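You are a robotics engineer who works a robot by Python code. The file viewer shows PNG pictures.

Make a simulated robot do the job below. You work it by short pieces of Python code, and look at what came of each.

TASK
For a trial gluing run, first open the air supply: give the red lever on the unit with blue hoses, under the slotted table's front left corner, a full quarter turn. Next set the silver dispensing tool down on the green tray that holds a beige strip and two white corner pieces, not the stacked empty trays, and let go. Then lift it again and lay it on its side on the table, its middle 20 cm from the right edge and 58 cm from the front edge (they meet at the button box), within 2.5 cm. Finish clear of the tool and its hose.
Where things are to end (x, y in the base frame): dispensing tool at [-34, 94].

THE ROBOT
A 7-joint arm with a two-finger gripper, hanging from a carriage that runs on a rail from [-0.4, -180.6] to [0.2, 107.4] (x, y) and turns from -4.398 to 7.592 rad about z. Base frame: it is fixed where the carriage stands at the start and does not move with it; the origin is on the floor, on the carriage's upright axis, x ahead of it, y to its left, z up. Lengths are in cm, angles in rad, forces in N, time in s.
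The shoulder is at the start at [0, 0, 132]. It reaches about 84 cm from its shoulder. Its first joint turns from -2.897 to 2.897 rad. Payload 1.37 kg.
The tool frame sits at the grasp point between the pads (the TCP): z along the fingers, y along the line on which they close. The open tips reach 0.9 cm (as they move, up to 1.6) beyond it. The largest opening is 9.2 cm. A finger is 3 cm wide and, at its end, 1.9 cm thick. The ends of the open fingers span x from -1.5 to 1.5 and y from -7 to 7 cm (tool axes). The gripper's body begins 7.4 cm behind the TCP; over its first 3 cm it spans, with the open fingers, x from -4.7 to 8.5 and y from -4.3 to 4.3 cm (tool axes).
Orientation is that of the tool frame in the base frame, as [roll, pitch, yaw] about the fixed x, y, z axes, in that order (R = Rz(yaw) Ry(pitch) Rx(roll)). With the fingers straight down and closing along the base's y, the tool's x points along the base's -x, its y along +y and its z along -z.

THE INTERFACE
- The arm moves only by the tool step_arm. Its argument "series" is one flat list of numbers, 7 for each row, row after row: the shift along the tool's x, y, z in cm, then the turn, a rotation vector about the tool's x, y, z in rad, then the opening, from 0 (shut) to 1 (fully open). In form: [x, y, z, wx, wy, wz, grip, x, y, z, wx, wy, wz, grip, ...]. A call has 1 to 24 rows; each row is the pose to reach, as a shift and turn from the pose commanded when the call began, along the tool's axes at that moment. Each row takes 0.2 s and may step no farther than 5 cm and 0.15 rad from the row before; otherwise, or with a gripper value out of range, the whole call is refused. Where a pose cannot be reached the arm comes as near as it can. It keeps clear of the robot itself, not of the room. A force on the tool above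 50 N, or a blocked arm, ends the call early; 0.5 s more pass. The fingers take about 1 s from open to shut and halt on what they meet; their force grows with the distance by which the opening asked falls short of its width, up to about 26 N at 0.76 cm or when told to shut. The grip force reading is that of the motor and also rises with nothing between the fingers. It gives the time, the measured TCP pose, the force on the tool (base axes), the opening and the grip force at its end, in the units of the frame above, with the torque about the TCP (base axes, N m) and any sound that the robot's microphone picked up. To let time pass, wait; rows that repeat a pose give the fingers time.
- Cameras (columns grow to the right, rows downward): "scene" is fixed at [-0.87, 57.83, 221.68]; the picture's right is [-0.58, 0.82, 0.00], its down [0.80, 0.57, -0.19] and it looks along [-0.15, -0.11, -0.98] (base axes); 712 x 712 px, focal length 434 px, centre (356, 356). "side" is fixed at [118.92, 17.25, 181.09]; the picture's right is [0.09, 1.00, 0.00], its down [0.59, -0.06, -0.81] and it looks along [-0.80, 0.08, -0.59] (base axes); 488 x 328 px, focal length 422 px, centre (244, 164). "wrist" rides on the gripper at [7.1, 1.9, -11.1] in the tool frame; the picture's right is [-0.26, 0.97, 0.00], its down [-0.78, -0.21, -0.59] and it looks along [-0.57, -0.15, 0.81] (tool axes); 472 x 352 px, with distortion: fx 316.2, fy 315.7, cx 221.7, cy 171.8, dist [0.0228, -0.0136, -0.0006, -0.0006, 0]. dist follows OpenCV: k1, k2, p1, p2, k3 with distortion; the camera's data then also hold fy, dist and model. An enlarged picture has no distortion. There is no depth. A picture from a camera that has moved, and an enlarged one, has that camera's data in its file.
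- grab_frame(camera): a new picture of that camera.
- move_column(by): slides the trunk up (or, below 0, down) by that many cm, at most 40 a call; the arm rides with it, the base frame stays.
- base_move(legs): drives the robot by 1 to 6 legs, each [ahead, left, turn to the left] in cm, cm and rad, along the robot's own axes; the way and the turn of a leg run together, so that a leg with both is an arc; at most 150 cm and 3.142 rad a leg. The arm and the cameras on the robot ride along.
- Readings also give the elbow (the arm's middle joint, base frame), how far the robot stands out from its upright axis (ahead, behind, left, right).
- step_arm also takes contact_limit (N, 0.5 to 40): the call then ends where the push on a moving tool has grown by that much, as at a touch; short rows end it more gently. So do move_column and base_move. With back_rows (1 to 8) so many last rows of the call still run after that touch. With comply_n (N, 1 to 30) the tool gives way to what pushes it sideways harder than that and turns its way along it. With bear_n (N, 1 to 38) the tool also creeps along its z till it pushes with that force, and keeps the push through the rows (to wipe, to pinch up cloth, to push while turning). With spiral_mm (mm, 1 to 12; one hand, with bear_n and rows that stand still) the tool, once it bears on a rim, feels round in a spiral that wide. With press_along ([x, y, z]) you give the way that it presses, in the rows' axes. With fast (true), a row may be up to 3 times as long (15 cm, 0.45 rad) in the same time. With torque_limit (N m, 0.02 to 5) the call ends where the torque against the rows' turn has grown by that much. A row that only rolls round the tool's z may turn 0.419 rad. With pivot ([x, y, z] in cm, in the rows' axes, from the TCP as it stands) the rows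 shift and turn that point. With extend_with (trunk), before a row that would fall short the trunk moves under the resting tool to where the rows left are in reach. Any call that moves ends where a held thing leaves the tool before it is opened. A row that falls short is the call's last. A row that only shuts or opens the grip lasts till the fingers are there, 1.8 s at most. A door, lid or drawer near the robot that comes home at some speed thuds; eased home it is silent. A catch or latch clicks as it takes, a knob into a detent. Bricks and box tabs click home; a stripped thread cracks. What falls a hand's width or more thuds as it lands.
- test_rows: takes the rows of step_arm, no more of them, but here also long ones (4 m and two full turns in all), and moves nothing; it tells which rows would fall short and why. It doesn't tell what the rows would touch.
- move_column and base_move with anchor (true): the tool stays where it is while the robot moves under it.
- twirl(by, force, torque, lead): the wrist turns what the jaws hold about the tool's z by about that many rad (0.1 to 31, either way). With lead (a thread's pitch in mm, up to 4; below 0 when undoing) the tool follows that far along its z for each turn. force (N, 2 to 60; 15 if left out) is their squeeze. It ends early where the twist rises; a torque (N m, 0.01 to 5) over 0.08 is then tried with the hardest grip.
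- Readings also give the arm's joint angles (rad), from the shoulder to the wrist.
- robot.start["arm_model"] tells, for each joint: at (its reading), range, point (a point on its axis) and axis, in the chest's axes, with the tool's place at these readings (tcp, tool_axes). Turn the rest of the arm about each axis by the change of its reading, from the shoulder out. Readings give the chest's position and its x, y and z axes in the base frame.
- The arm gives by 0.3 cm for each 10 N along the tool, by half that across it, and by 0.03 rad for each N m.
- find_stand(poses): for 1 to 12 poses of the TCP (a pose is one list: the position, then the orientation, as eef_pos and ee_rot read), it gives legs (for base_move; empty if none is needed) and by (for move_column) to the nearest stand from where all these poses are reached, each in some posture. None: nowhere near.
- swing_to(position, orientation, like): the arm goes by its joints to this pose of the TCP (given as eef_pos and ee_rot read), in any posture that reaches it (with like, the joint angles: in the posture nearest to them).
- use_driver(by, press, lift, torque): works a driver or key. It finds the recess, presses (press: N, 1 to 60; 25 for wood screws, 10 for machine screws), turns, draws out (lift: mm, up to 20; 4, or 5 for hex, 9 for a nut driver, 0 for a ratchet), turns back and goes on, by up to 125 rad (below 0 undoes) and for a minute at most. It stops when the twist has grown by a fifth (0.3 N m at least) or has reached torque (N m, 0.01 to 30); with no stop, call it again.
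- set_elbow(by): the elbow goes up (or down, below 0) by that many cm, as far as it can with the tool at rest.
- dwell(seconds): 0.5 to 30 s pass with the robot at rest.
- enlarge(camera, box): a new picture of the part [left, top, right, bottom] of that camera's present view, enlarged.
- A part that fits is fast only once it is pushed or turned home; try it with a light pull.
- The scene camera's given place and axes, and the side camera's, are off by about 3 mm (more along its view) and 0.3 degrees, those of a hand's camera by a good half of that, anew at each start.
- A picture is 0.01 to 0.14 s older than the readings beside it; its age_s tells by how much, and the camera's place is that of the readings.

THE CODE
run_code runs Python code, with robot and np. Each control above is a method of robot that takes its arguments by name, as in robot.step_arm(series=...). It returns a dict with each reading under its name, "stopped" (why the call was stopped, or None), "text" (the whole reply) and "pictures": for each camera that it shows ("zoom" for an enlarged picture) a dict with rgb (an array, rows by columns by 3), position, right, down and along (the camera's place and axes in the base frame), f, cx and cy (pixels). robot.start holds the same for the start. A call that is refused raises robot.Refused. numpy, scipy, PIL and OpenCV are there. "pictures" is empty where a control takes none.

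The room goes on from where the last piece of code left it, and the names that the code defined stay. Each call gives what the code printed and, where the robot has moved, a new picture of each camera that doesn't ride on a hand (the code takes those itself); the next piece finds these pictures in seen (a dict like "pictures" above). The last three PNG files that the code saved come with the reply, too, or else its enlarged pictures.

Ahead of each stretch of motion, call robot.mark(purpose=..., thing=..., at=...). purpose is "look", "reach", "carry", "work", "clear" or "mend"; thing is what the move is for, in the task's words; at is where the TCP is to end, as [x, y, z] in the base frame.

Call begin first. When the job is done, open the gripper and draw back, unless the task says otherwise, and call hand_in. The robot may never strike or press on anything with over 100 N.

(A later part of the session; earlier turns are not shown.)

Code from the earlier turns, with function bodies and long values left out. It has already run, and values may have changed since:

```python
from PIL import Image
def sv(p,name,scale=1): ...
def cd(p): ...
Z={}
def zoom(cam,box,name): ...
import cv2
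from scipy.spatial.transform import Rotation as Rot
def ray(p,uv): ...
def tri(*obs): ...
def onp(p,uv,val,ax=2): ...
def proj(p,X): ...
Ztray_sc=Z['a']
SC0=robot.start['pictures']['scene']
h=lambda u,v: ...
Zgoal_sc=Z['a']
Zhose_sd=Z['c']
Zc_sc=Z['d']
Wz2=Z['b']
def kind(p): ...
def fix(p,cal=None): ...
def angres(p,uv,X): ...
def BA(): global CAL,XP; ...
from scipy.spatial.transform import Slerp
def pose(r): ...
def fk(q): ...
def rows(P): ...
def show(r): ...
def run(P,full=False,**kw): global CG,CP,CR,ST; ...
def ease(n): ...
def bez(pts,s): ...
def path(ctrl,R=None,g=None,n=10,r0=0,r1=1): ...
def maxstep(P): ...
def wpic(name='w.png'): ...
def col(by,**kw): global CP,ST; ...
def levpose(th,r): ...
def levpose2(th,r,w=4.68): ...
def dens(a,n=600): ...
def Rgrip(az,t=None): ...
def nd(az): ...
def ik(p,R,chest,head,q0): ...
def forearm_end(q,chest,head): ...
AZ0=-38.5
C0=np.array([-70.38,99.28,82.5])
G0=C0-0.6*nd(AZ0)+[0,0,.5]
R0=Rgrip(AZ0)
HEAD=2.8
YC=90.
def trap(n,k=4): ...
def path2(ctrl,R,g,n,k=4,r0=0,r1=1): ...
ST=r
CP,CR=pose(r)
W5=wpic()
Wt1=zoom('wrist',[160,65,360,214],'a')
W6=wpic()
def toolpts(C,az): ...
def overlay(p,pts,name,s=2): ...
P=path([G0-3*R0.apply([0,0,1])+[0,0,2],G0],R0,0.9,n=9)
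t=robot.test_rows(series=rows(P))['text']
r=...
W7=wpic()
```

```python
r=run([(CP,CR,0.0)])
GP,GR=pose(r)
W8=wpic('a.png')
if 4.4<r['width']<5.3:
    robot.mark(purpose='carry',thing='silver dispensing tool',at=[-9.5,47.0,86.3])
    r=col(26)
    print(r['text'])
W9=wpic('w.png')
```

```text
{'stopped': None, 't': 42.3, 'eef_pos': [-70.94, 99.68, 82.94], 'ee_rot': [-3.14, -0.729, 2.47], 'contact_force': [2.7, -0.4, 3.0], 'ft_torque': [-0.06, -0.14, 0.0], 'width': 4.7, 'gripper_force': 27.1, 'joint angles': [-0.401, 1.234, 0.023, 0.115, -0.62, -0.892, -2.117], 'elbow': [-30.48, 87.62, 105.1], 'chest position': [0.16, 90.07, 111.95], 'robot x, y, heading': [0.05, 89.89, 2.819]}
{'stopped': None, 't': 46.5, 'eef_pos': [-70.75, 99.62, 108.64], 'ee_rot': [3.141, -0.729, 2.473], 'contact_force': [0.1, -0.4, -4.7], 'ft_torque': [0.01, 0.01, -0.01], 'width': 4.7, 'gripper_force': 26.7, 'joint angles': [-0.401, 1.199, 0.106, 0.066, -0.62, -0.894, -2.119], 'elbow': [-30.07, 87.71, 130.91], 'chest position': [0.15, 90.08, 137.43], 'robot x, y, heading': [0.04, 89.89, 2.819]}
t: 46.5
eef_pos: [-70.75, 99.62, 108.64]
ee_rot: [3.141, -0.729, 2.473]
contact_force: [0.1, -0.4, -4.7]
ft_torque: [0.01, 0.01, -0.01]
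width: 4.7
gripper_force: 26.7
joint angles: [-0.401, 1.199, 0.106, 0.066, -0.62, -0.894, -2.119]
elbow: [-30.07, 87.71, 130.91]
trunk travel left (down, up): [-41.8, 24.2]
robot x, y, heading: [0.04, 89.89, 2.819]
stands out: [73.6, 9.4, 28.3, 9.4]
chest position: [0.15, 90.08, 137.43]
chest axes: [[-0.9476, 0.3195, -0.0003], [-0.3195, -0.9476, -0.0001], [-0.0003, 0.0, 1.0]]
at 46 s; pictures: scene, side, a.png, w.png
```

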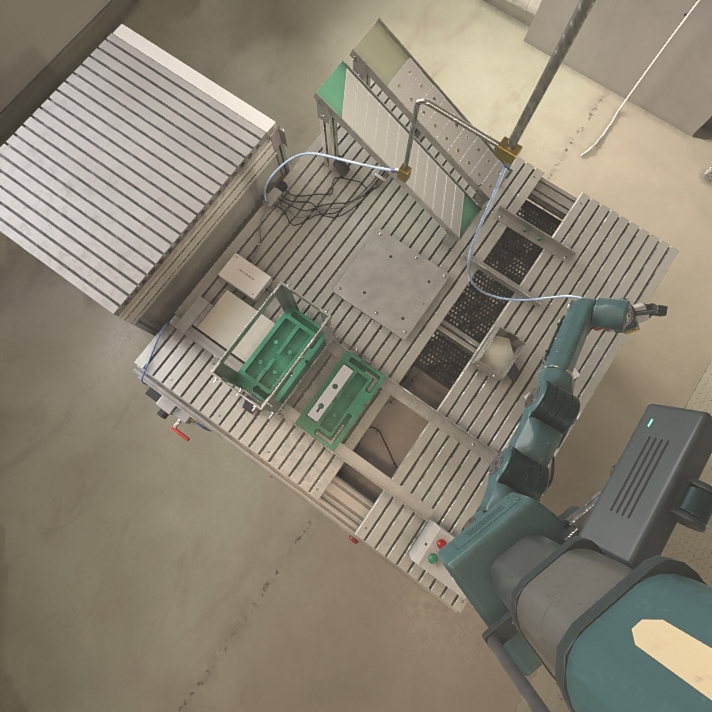

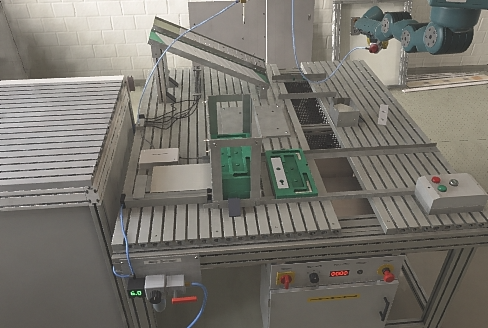

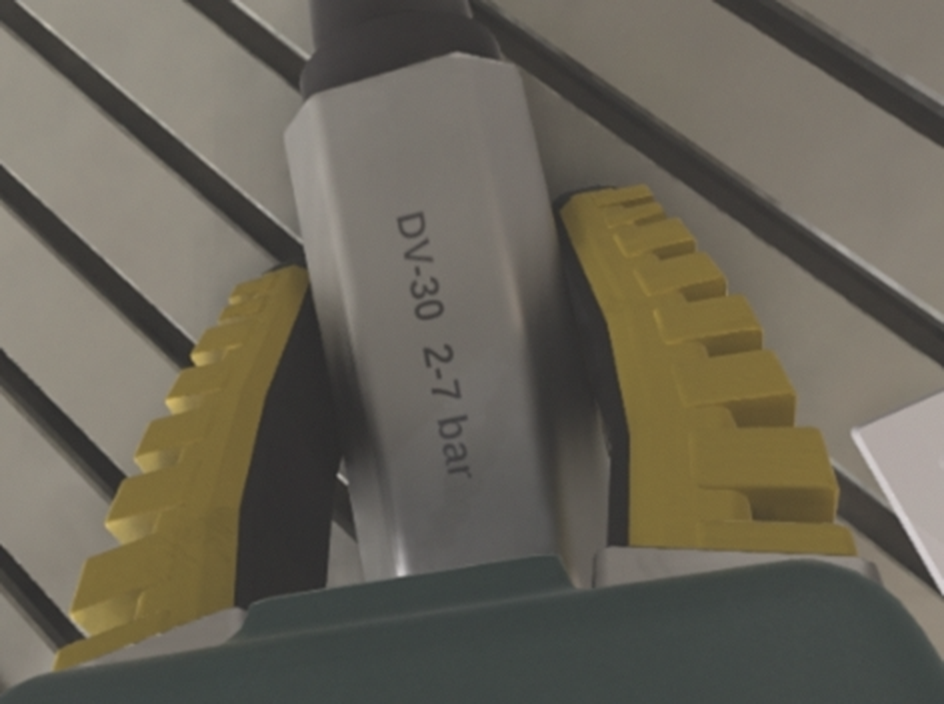

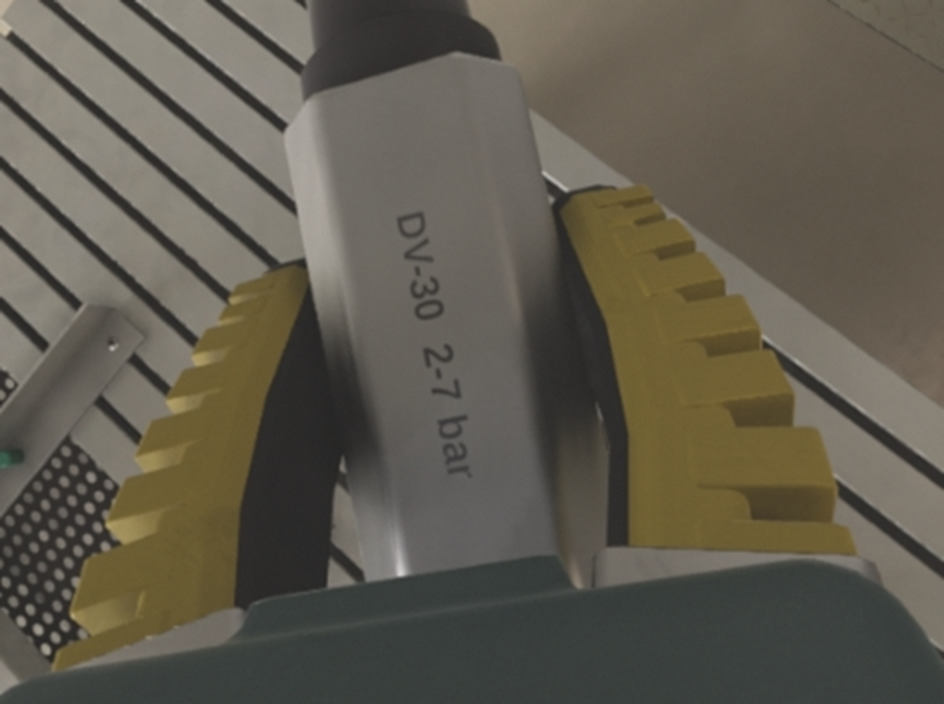

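```python
def rect(p,x0,x1,y0,y1,z,s=30):
    f=fix(p);ys=np.arange(y0,y1,1/s);xs=np.arange(x0,x1,1/s)
    Y,X=np.meshgrid(ys,xs);V=np.stack([X,Y,np.full_like(X,z)],-1)-f['position']
    d=V@f['along'];u=f['cx']+f['f']*(V@f['right'])/d;v=f['cy']+f.get('fy',f['f'])*(V@f['down'])/d
    im=cv2.remap(np.array(p['rgb']).astype(np.uint8),u.astype(np.float32)-.5,v.astype(np.float32)-.5,cv2.INTER_CUBIC)
    for x in range(int(np.ceil(x0)),int(x1)+1):
        if x%2==0: cv2.putText(im,str(x),(8,int((x-x0)*s)+4),0,.4,(255,255,0));cv2.line(im,(0,int((x-x0)*s)),(6,int((x-x0)*s)),(255,255,0))
    for y in range(int(np.ceil(y0)),int(y1)+1):
        if y%2==0: cv2.putText(im,str(y),(int((y-y0)*s)-8,20),0,.4,(255,255,0));cv2.line(im,(int((y-y0)*s),0),(int((y-y0)*s),6),(255,255,0))
    return im
Image.fromarray(rect(Ztray_sc,-25,8,36,58,83.42)).save('a.png')
Zty=zoom('side',[250,146,332,201],'b');sv(Zty,'b.png',2.4)
```

```text
b (328, 488, 3) {'position': [118.92, 17.25, 181.09], 'right': [0.0949, 0.9955, 0.0], 'down': [0.5861, -0.0559, -0.8083], 'along': [-0.8047, 0.0767, -0.5887], 'f': 2513.7, 'cx': -35.7, 'cy': 107.5, 'age_s': 0.12}
at 46 s; pictures: a.png, b.png
```

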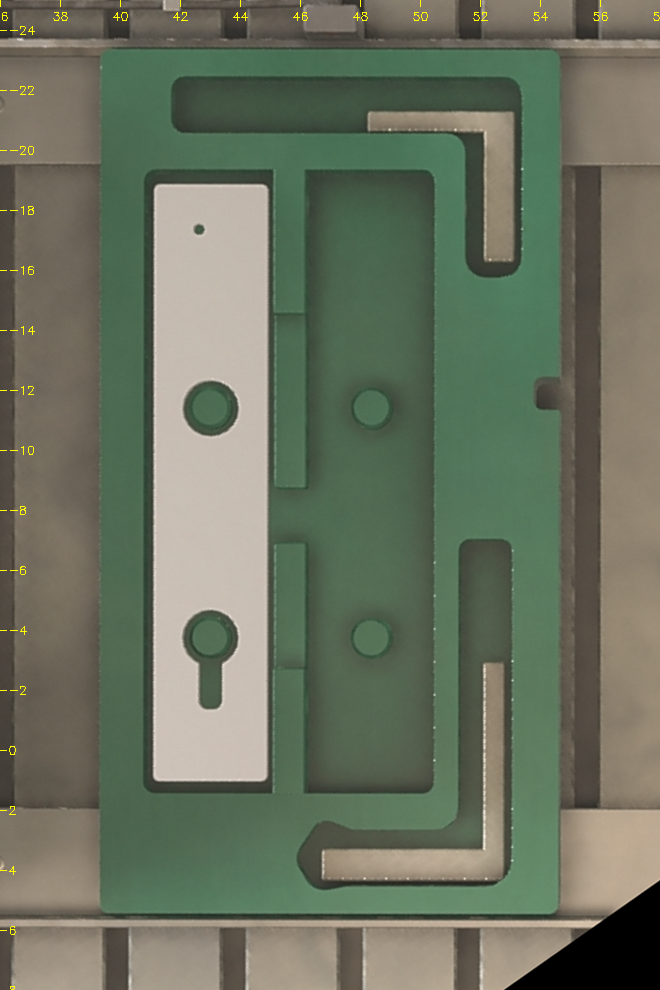

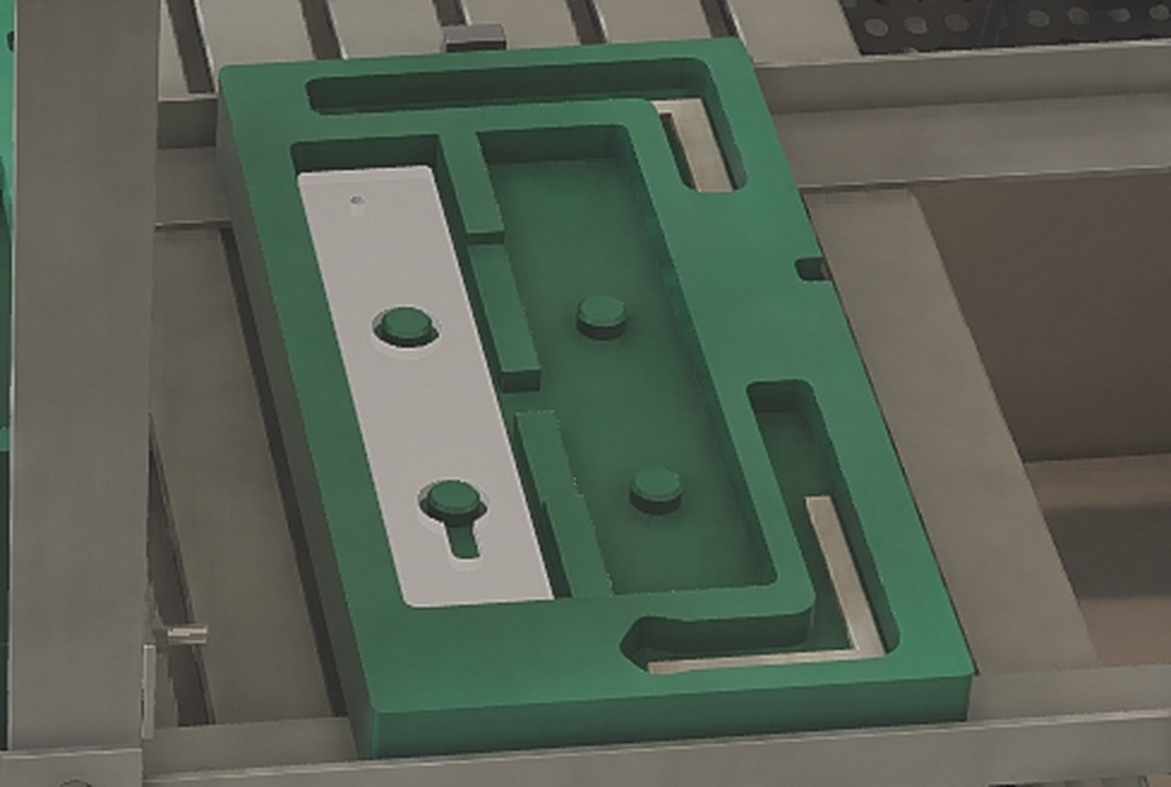

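```python
k=lambda u,v:(u/2.4,v/2.4)
F,G=fix(Ztray_sc),fix(Zty)
for n,a,b in [('low rib',(347,378),(540,371)),('low rib',(332,369),(502,374)),('low rib2',(324,406),(553,410)),('low rib2',(310,397),(514,413)),('high rib',(408,289),(504,232)),('peg',(408,361),(601,310)),('peg',(325,479),(656,483)),('strip',(434,214),(432,166)),('strip',(164,477),(408,603)),('corner',(625,254),(743,40)),('L',(381,539),(828,496))]:
    print(n,tri((F,a),(G,k(*b))))
CP,CR=pose(ST);CG=0.0
HEAD=2.819;CH=np.array(ST['chest position'])
def Rhold(az): return Rot.from_rotvec([0,0,np.radians(az-AZ0)])*GR
OFF=GP-C0;print('offset along/lat/z',OFF@nd(AZ0),OFF@nd(AZ0+90),OFF[2])
def tcp_for(C,az): return np.array(C)+Rot.from_rotvec([0,0,np.radians(az-AZ0)]).apply(OFF)
C1=np.array([-8.7,47.1,85.4]);AZ1=0
G1=tcp_for(C1,AZ1);R1=Rhold(AZ1)
A1=G1+[0,0,9]
P=path2([[-45,80,109],A1+[-5,5,13],A1],R1,0.0,24,k=4)
print(maxstep(P),robot.test_rows(series=rows(P))['text'])
q=np.array(ST['joint angles'])
for p,R,g in P[2::3]:
    q,W,e=ik(p,R,CH,HEAD,q);print(round(e,2),q.round(2),W[3].round(0),W[5].round(0),p.round(0))
```

```text
low rib (array([-8.85, 46.15, 82.88]), [0.02, 0.02])
low rib (array([-8.79, 45.15, 82.88]), [0.03, 0.03])
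low rib2 (array([-6.88, 46.08, 83.07]), [0.08, 0.08])
low rib2 (array([-6.87, 45.1 , 83.04]), [0.0, 0.0])
high rib (array([-14.64,  46.13,  83.35]), [0.06, 0.06])
peg (array([-11.5 ,  48.32,  82.81]), [0.03, 0.03])
peg (array([-3.76, 48.33, 82.84]), [0.02, 0.02])
strip (array([-18.91,  44.85,  82.69]), [0.07, 0.07])
strip (array([ 1.07, 41.08, 83.26]), [0.15, 0.15])
corner (array([-22.99,  54.63,  83.57]), [0.01, 0.01])
L (array([-2.88, 52.68, 82.76]), [0.07, 0.07])
offset along/lat/z -0.6872664224924049 -0.03556493377609835 0.4399999999999977
(np.float64(4.89), 0.032) every row is in reach
0.0 [-0.48  0.58  0.6   0.54 -0.53 -1.2  -2.3 ] [-24.  86. 122.] [-53.  87. 125.] [-65.  95. 109.]
0.0 [-0.71  0.05  0.86  1.04 -0.56 -1.46 -2.3 ] [-14.  84. 115.] [-41.  79. 125.] [-54.  86. 109.]
0.0 [-1.04 -0.26  0.92  1.33 -0.66 -1.64 -2.16] [ -6.  84. 112.] [-29.  71. 125.] [-43.  77. 108.]
0.0 [-1.43 -0.35  0.91  1.41 -0.74 -1.79 -1.93] [ -2.  85. 111.] [-18.  63. 123.] [-32.  68. 107.]
0.0 [-1.76 -0.27  0.86  1.31 -0.77 -1.88 -1.72] [ -1.  83. 111.] [ -9.  56. 121.] [-23.  60. 105.]
0.0 [-1.97 -0.11  0.76  1.13 -0.75 -1.87 -1.55] [  1.  80. 112.] [ -1.  51. 118.] [-16.  53. 102.]
0.0 [-2.09  0.04  0.63  0.95 -0.72 -1.78 -1.43] [  3.  77. 112.] [  4.  48. 114.] [-11.  48.  97.]
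0.0 [-2.12  0.1   0.57  0.88 -0.71 -1.7  -1.38] [  3.  77. 112.] [  5.  47. 111.] [-9. 47. 95.]
at 46 s; pictures: scene, side
```

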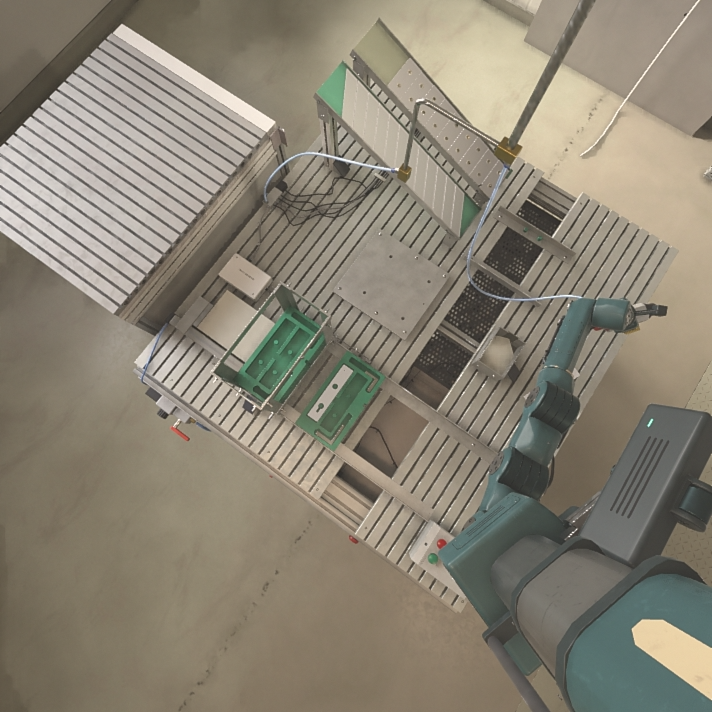

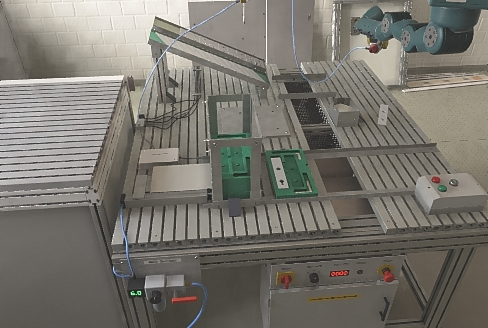

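```python
C1=np.array([-8.6,46.95,85.4]);G1=tcp_for(C1,AZ1);A1=G1+[0,0,8]
P=path2([[-45,80,109],A1+[-6,6,12],A1],R1,0.0,24,k=4)
print(maxstep(P),G1)
r=run(P,full=True)
W10=wpic()
p,R=pose(r)
overlay(W10,[XP['p1'],XP['p2'],XP['t1'],[-18.91,44.85,82.69],[-14.64,46.13,83.35],[-19.35,50.45,83.42],[-7,51.3,83.42],[-7,53.05,83.42],[-11.9,53.8,83.42],[-11.45,43,82.85]],'w.png')
zoom('side',[200,90,340,210],'a');sv(Z['a'],'a.png',2)
zoom('scene',[260,300,440,480],'b')
```

```text
(np.float64(4.84), 0.032) [-9.28726642 46.91443507 85.84      ]
t: 51.7
eef_pos: [-9.45, 46.98, 93.68]
ee_rot: [3.141, -0.735, 3.137]
contact_force: [0.5, -0.1, -4.5]
ft_torque: [0.01, 0.03, 0.03]
width: 4.7
gripper_force: 26.9
joint angles: [-2.122, 0.03, 0.808, 0.59, -0.712, -1.616, -1.304]
elbow: [3.52, 76.24, 113.98]
joints allow a turn about the tool's z of: [4.363, -1.745]
trunk travel left (down, up): [-41.3, 24.7]
robot x, y, heading: [0.05, 89.89, 2.819]
stands out: [30.4, 27.9, 48.6, 9.4]
chest position: [0.13, 90.11, 137.46]
chest axes: [[-0.9476, 0.3195, 0.0001], [-0.3195, -0.9476, -0.0003], [0.0, -0.0003, 1.0]]
a (328, 488, 3) {'position': [118.92, 17.25, 181.09], 'right': [0.0949, 0.9955, 0.0], 'down': [0.5861, -0.0559, -0.8083], 'along': [-0.8047, 0.0767, -0.5887], 'f': 1154.5, 'cx': 172.9, 'cy': 202.3, 'age_s': 0.114}
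b (712, 712, 3) {'position': [-0.87, 57.83, 221.68], 'right': [-0.5763, 0.8172, 0.0], 'down': [0.8026, 0.566, -0.1881], 'along': [-0.1537, -0.1084, -0.9822], 'f': 1715.3, 'cx': 379.7, 'cy': 221.5, 'age_s': 0.132}
at 52 s; pictures: scene, side, w.png, a.png, b.png
```

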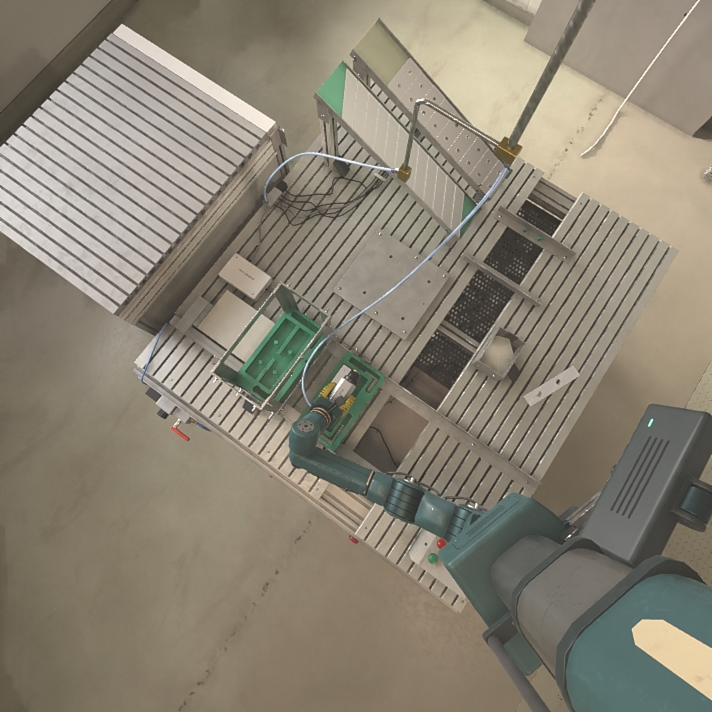

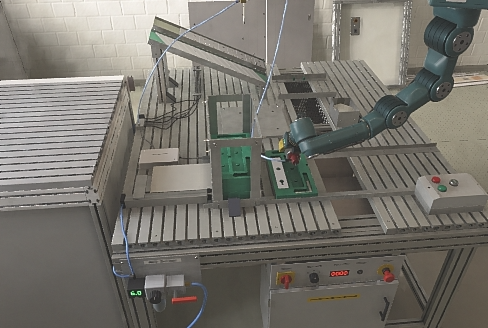

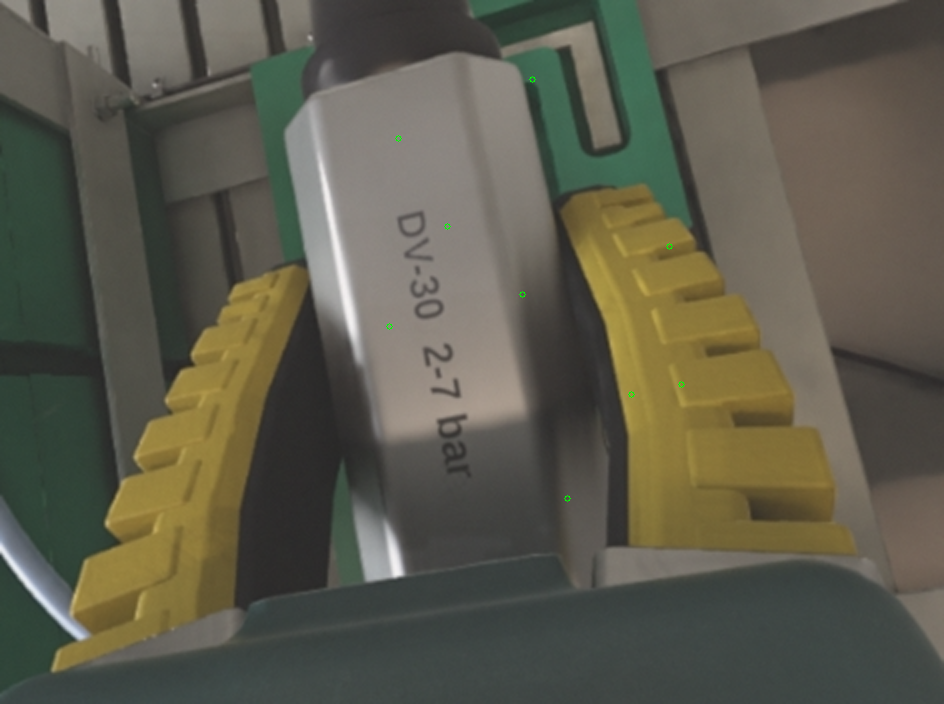

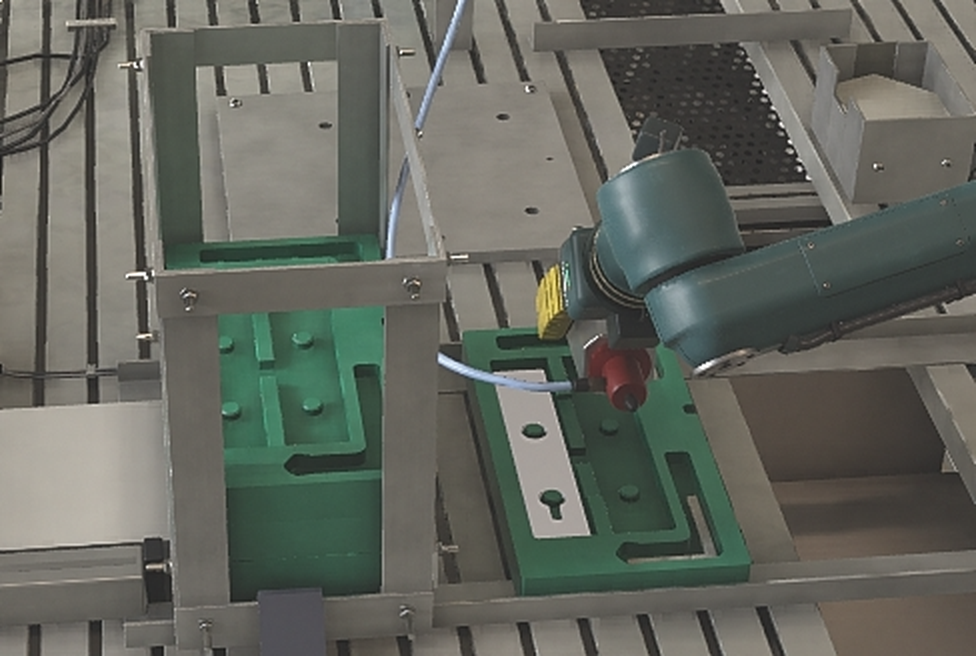

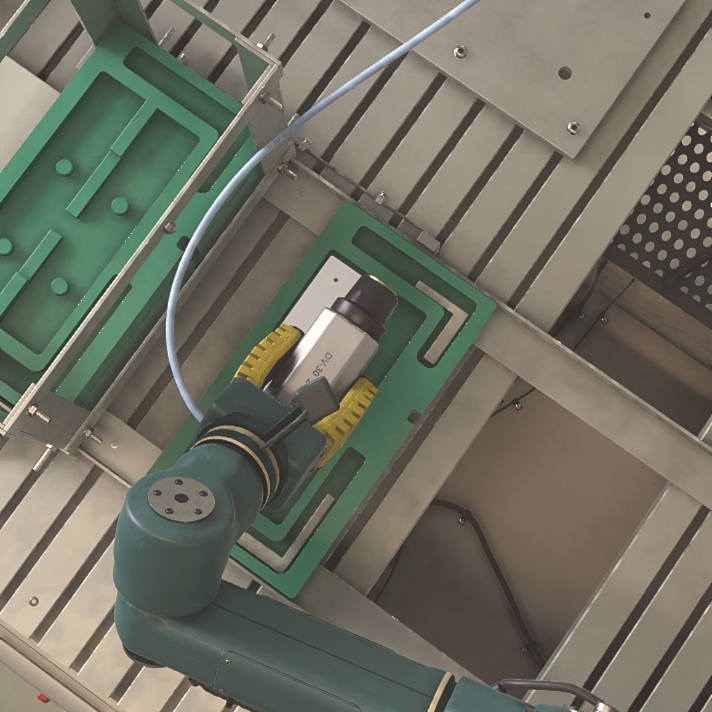

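```python
r=run(path([G1+[0.1,0,1.0]],n=6))
P=[(CP+[0,0,-0.13*i],R1,0.0) for i in range(1,15)]
r=run(P,full=True,contact_limit=5)
W11=wpic()
zoom('side',[250,135,332,201],'a');sv(Z['a'],'a.png',2)
zoom('scene',[280,335,400,455],'b')
```

```text
{'stopped': None, 't': 53.7, 'eef_pos': [-9.31, 46.83, 86.66], 'ee_rot': [3.141, -0.735, 3.137], 'contact_force': [-0.5, 0.1, -5.1], 'ft_torque': [0.01, 0.0, 0.01], 'width': 4.7, 'gripper_force': 26.7, 'joint angles': [-2.126, 0.178, 0.595, 0.414, -0.717, -1.436, -1.145], 'elbow': [3.88, 74.4, 113.92], 'chest position': [0.19, 90.13, 137.84], 'robot x, y, heading': [0.04, 89.89, 2.819]}
t: 56.6
eef_pos: [-9.55, 46.98, 85.67]
ee_rot: [3.141, -0.735, 3.137]
contact_force: [-0.6, -0.7, -2.3]
ft_torque: [-0.01, 0.07, 0.0]
width: 4.7
gripper_force: 26.7
joint angles: [-2.122, 0.208, 0.555, 0.389, -0.723, -1.408, -1.122]
elbow: [4.03, 73.83, 113.67]
joints allow a turn about the tool's z of: [4.189, -1.92]
trunk travel left (down, up): [-41.7, 24.3]
robot x, y, heading: [0.04, 89.89, 2.819]
stands out: [30.4, 27.3, 48.6, 9.4]
chest position: [0.18, 90.13, 137.84]
chest axes: [[-0.9476, 0.3195, 0.0001], [-0.3195, -0.9476, -0.0002], [0.0001, -0.0002, 1.0]]
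stopped in row 11: the force on the tool changed by as much as was asked; the commanded pose now lies on the row's line, as far along as the tool got
a (328, 488, 3) {'position': [118.92, 17.25, 181.09], 'right': [0.0949, 0.9955, 0.0], 'down': [0.5861, -0.0559, -0.8083], 'along': [-0.8047, 0.0767, -0.5887], 'f': 2099.1, 'cx': 10.4, 'cy': 144.1, 'age_s': 0.108}
b (712, 712, 3) {'position': [-0.87, 57.83, 221.68], 'right': [-0.5763, 0.8172, 0.0], 'down': [0.8026, 0.566, -0.1881], 'along': [-0.1537, -0.1084, -0.9822], 'f': 2572.9, 'cx': 450.9, 'cy': 124.6, 'age_s': 0.126}
at 57 s; pictures: scene, side, w.png, a.png, b.png
```

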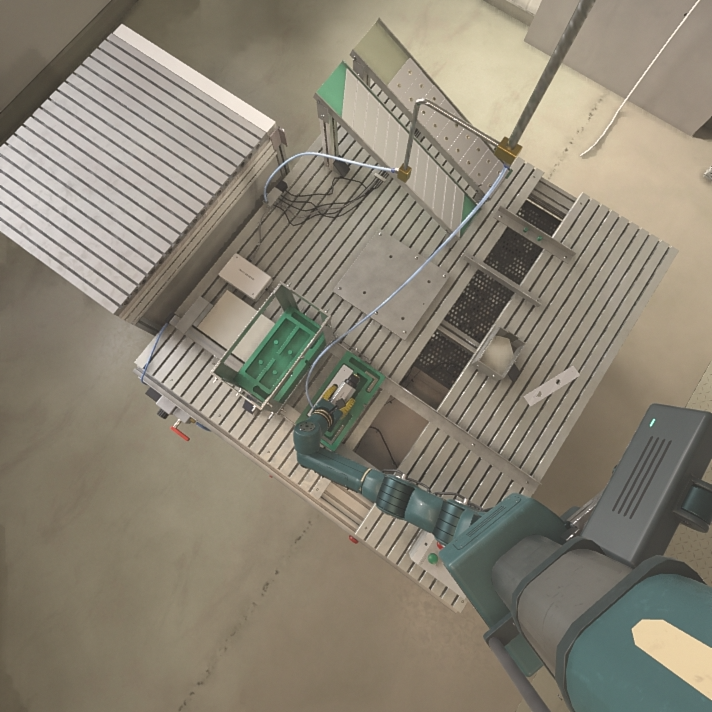

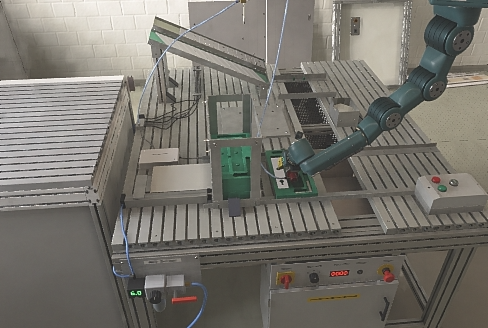

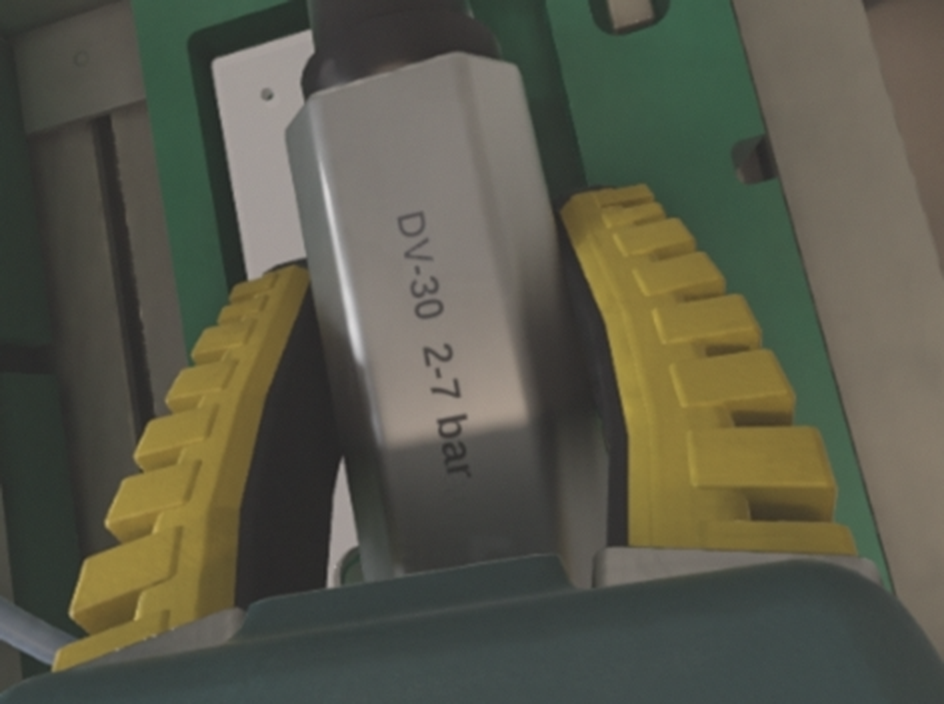

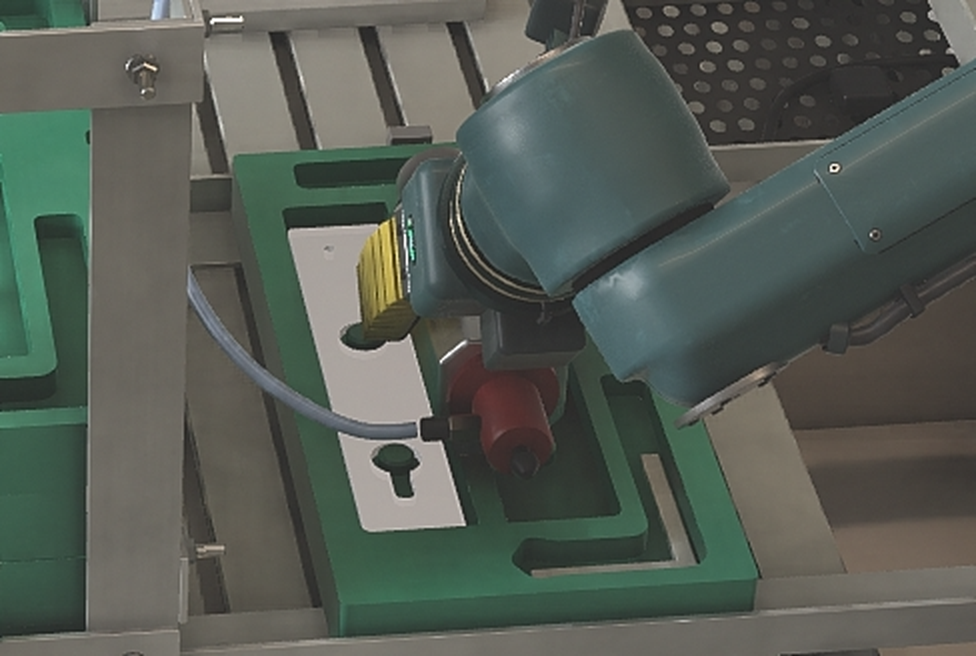

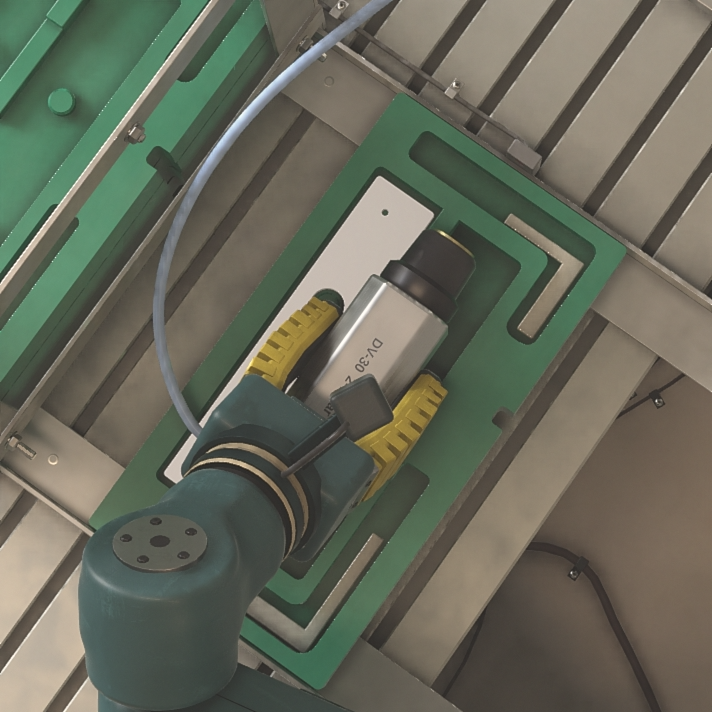

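```python
S1=CP.copy();CR=R1
robot.mark(purpose='clear',thing='silver dispensing tool',at=[float(round(x,1)) for x in S1+[1.5,0,7]])
r=run([(CP,CR,0.9)])
Wa=wpic('a.png')
if r['width']>7.5:
    r=run(path([S1+[1.5,0,7]],n=6))
    r=robot.dwell(seconds=1.0)
W12=wpic()
C1e=S1-Rot.from_rotvec([0,0,np.radians(AZ1-AZ0)]).apply(OFF);print(C1e)
overlay(W12,toolpts(C1e,AZ1),'w.png')
zoom('scene',[280,335,400,455],'b')
```

```text
{'stopped': None, 't': 57.3, 'eef_pos': [-9.54, 46.96, 85.68], 'ee_rot': [3.141, -0.735, 3.135], 'contact_force': [-0.5, -0.3, 0.6], 'ft_torque': [0.02, 0.01, 0.0], 'width': 8.29, 'gripper_force': 0.9, 'joint angles': [-2.122, 0.208, 0.557, 0.389, -0.723, -1.408, -1.122], 'elbow': [4.03, 73.83, 113.67], 'chest position': [0.18, 90.11, 137.84], 'robot x, y, heading': [0.04, 89.89, 2.819]}
{'stopped': None, 't': 59.1, 'eef_pos': [-7.87, 46.99, 92.71], 'ee_rot': [-3.139, -0.732, 3.138], 'contact_force': [0.0, -0.3, -0.5], 'ft_torque': [0.01, 0.02, 0.01], 'width': 8.29, 'gripper_force': 0.4, 'joint angles': [-2.159, 0.051, 0.784, 0.548, -0.702, -1.604, -1.248], 'elbow': [4.35, 75.73, 114.31], 'chest position': [0.18, 90.12, 137.84], 'robot x, y, heading': [0.04, 89.89, 2.819]}
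[-8.86273358 47.01556493 85.23      ]
b (712, 712, 3) {'position': [-0.87, 57.83, 221.68], 'right': [-0.5763, 0.8172, 0.0], 'down': [0.8026, 0.566, -0.1881], 'along': [-0.1537, -0.1084, -0.9822], 'f': 2572.9, 'cx': 450.9, 'cy': 124.6, 'age_s': 0.12}
at 60 s; pictures: scene, side, a.png, w.png, b.png
```

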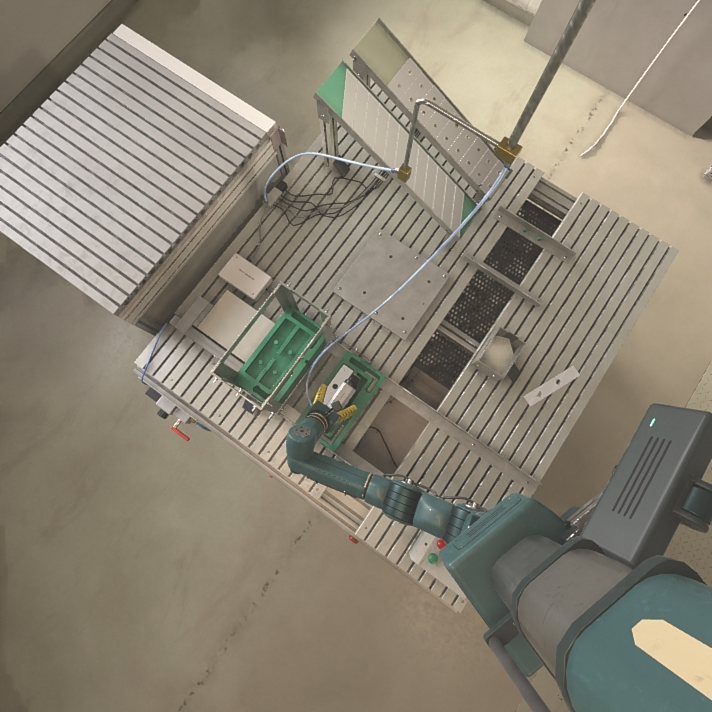

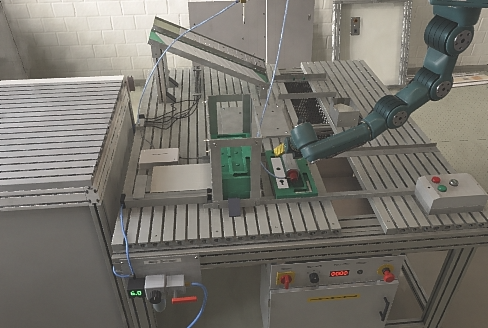

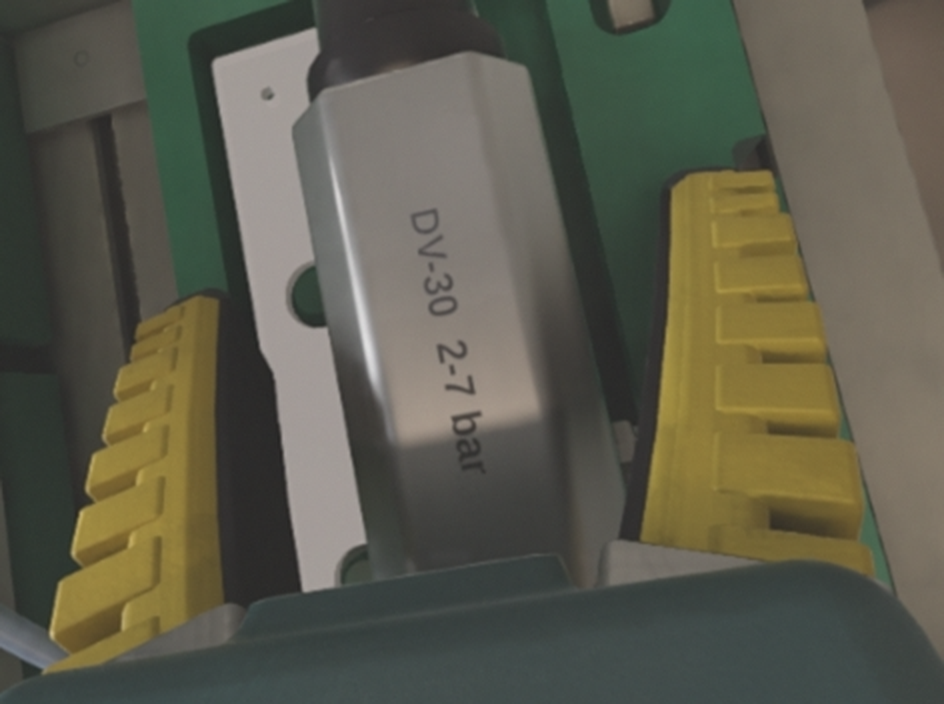

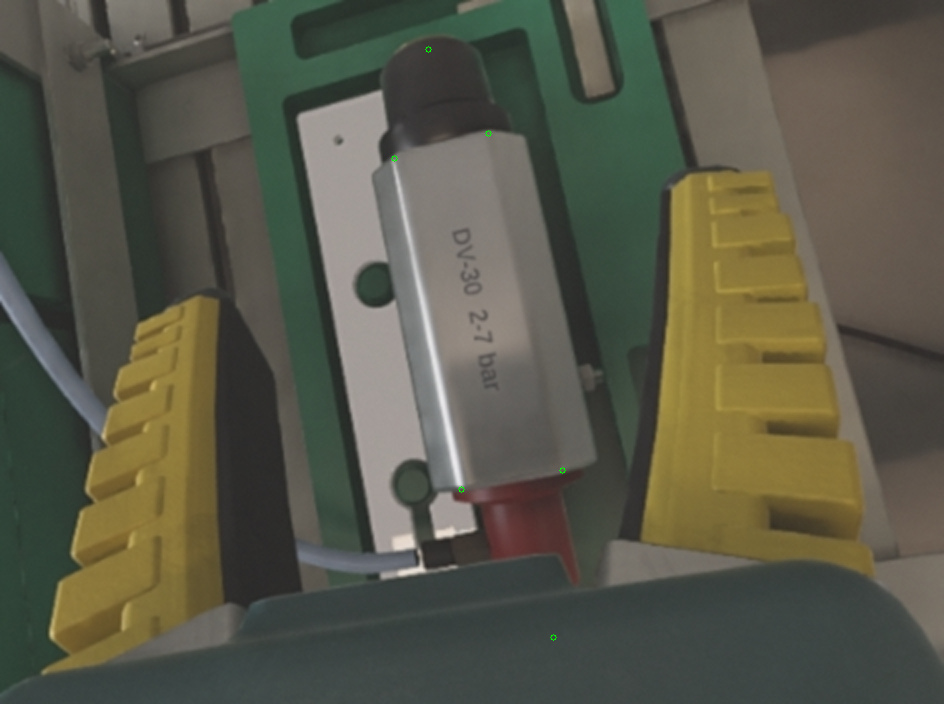

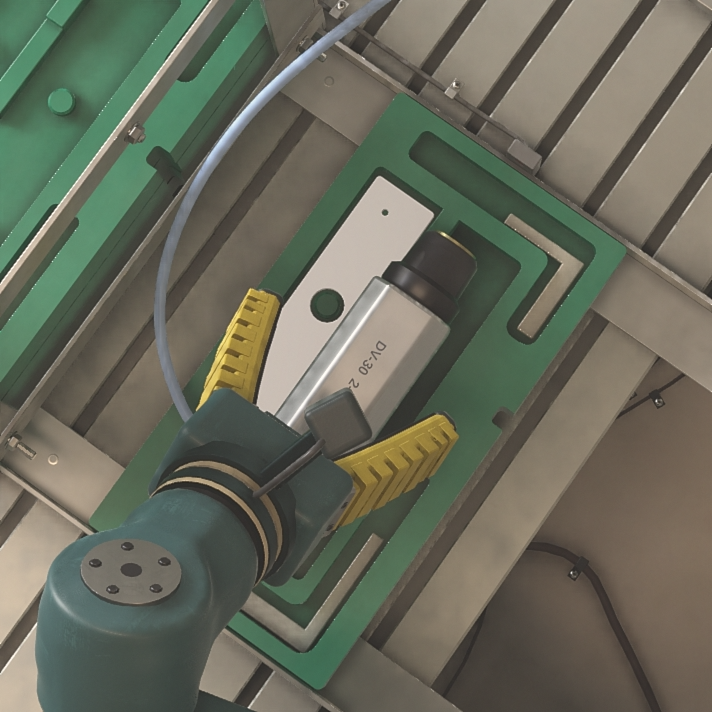

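```python
print('corner',onp(fix(Zc_sc),(361,670),80.05),'frame',onp(fix(Zc_sc),(333,674),77))
print('right edge wrist',[onp(fix(W5),h(*u),80.0) for u in [(458,0),(680,165),(940,350)]],[onp(fix(W6),h(*u),80.0) for u in [(810,0),(943,88)]])
print('front edge wrist',[onp(fix(Wz2),h(*u),80.0) for u in [(287,265),(590,186)]])
print('strip',[onp(fix(Zgoal_sc),u,80.3) for u in [(332,382),(358,420)]])
print('box',tri((fix(Zgoal_sc),(251,311)),(fix(Zhose_sd),h(778,543))),tri((fix(Zgoal_sc),(152,238)),(fix(Zhose_sd),h(677,547))))
C2=np.array([-34.7,93.8,82.5]);AZ2=-45
im=rect(Zgoal_sc,-58,-20,70,116,80.2,s=18)
def poly(pts,c): cv2.polylines(im,[np.array([[(p[1]-70)*18,(p[0]+58)*18] for p in pts]).astype(np.int32)],True,c,1)
n,l=nd(AZ2),nd(AZ2+90)
for a0,a1,b0,b1,c in [(-5,5,-2.5,2.5,(0,255,0)),(-9.6,-5,-2,2,(0,0,0)),(5,10.2,-1.3,1.3,(255,0,0)),(6.5,7.3,-12,0,(0,0,255)),(-2.8,2.5,-6.6,-4.1,(255,255,0)),(-2.8,2.5,4.1,6.6,(255,255,0))]:
    poly([C2+a*n+b*l for a,b in [(a0,b0),(a1,b0),(a1,b1),(a0,b1)]],c)
Image.fromarray(im).save('a.png')
G2=tcp_for(C2,AZ2);R2=Rhold(AZ2);A2=G2+[0,0,7]
S1b=S1+[0,0.1,0.1]
ctrl=[S1b+[0,1,24],A2+[3,-6,17],A2]
q=np.array(ST['joint angles']);sl=Slerp([0,1],Rot.concatenate([R1,R2]))
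PP=[(bez([S1b]+ctrl,s),sl(float(np.clip((s-.1)/.8,0,1))),0.9) for s in trap(22,5)]
for p,R,g in PP[::3]:
    q,W,e=ik(p,R,CH,HEAD,q);print(round(e,2),q.round(2),W[3].round(0),forearm_end(q,CH,HEAD).round(0),p.round(0))
print(robot.test_rows(series=rows([(S1b,R1,.9)]+PP+[(G2,R2,.9)]))['text'])
```

```text
corner [ 22.08 113.15  80.05] frame [ 23.56 113.26  77.  ]
right edge wrist [array([-89.12, 113.88,  80.  ]), array([-66.71, 113.59,  80.  ]), array([-45.1 , 113.64,  80.  ])] [array([-65.12, 113.28,  80.  ]), array([-58.86, 113.16,  80.  ])]
front edge wrist [array([20.3 , 36.01, 80.  ]), array([20.35, 43.96, 80.  ])]
strip [array([-44.55,  95.21,  80.3 ]), array([-43.09,  98.58,  80.3 ])]
box (array([-43.3 ,  84.91,  88.19]), [0.11, 0.11]) (array([-43.8 ,  75.48,  88.04]), [0.05, 0.05])
0.0 [-2.12  0.15  0.61  0.44 -0.71 -1.44 -1.16] [  4.  75. 113.] [ 9. 50. 99.] [-10.  47.  87.]
0.0 [-2.11 -0.06  0.84  0.65 -0.71 -1.61 -1.31] [  3.  78. 113.] [  9.  50. 106.] [-10.  49.  93.]
0.0 [-2.03 -0.33  1.05  0.93 -0.72 -1.84 -1.4 ] [  1.  82. 113.] [  5.  53. 112.] [-14.  55. 100.]
0.0 [-1.86 -0.64  1.16  1.25 -0.74 -1.92 -1.48] [  0.  89. 113.] [ -1.  59. 116.] [-19.  65. 103.]
0.0 [-1.55 -0.88  1.15  1.48 -0.74 -1.81 -1.58] [  2.  94. 113.] [ -8.  67. 115.] [-25.  76. 103.]
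0.0 [-1.12 -0.91  1.08  1.47 -0.72 -1.55 -1.7 ] [  4.  94. 113.] [-16.  73. 112.] [-31.  86.  99.]
0.0 [-0.82 -0.77  0.97  1.29 -0.72 -1.32 -1.73] [  4.  92. 112.] [-21.  78. 106.] [-34.  93.  93.]
0.0 [-0.75 -0.7   0.9   1.2  -0.73 -1.2  -1.73] [  3.  92. 111.] [-22.  80. 103.] [-35.  94.  90.]
every row is in reach
at 60 s; pictures: scene, side, a.png
```

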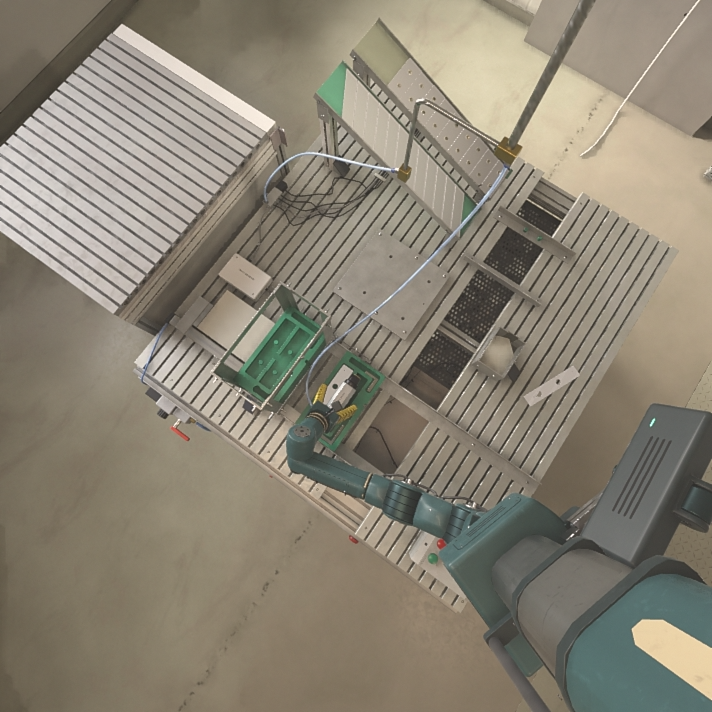

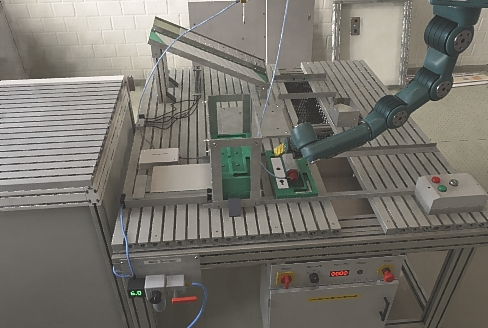

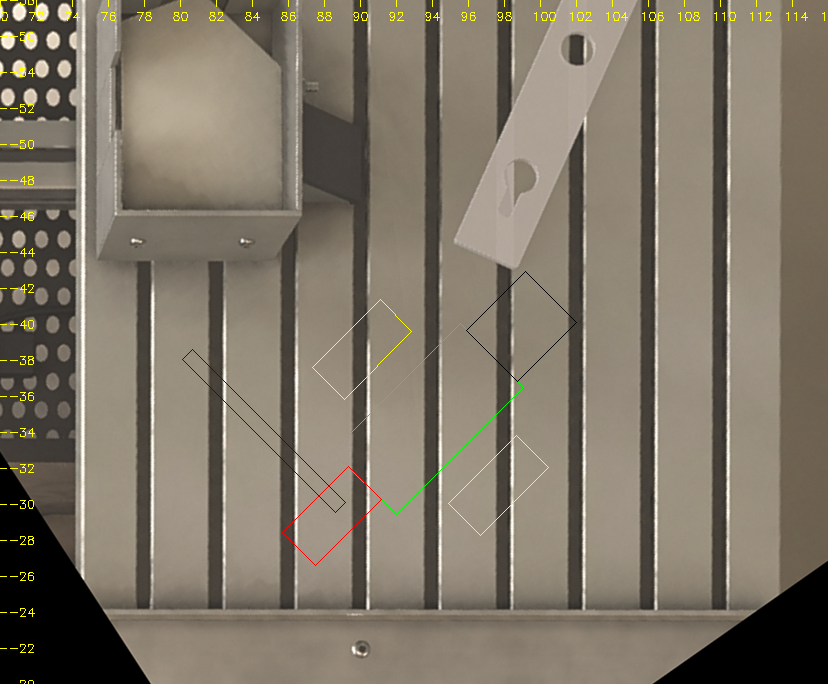

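```python
robot.mark(purpose='reach',thing='silver dispensing tool',at=[float(round(x,1)) for x in S1b])
r=run(path([S1b+[0.1,0,0.05]],R1,n=6))
if r['stopped'] is None and np.linalg.norm(r['contact_force'])<3:
    r=run([(CP,CR,0.0)])
W13=wpic()
p,R=pose(r);overlay(W13,toolpts(p-Rot.from_rotvec([0,0,np.radians(AZ1-AZ0)]).apply(OFF),AZ1),'w.png')
```

```text
{'stopped': None, 't': 61.8, 'eef_pos': [-9.26, 46.91, 85.79], 'ee_rot': [-3.138, -0.734, 3.136], 'contact_force': [0.7, 0.8, -0.8], 'ft_torque': [0.03, 0.0, 0.0], 'width': 8.29, 'gripper_force': 0.6, 'joint angles': [-2.128, 0.197, 0.562, 0.4, -0.719, -1.417, -1.124], 'elbow': [3.82, 74.12, 113.52], 'chest position': [0.19, 90.11, 137.84], 'robot x, y, heading': [0.04, 89.89, 2.819]}
{'stopped': None, 't': 63.0, 'eef_pos': [-9.22, 46.91, 85.81], 'ee_rot': [-3.136, -0.732, 3.134], 'contact_force': [-0.5, 0.1, 0.2], 'ft_torque': [-0.04, 0.03, -0.02], 'width': 4.71, 'gripper_force': 26.4, 'joint angles': [-2.129, 0.195, 0.564, 0.403, -0.719, -1.417, -1.122], 'elbow': [4.08, 74.14, 113.81], 'chest position': [0.18, 90.11, 137.84], 'robot x, y, heading': [0.04, 89.89, 2.819]}
at 63 s; pictures: scene, side, w.png
```

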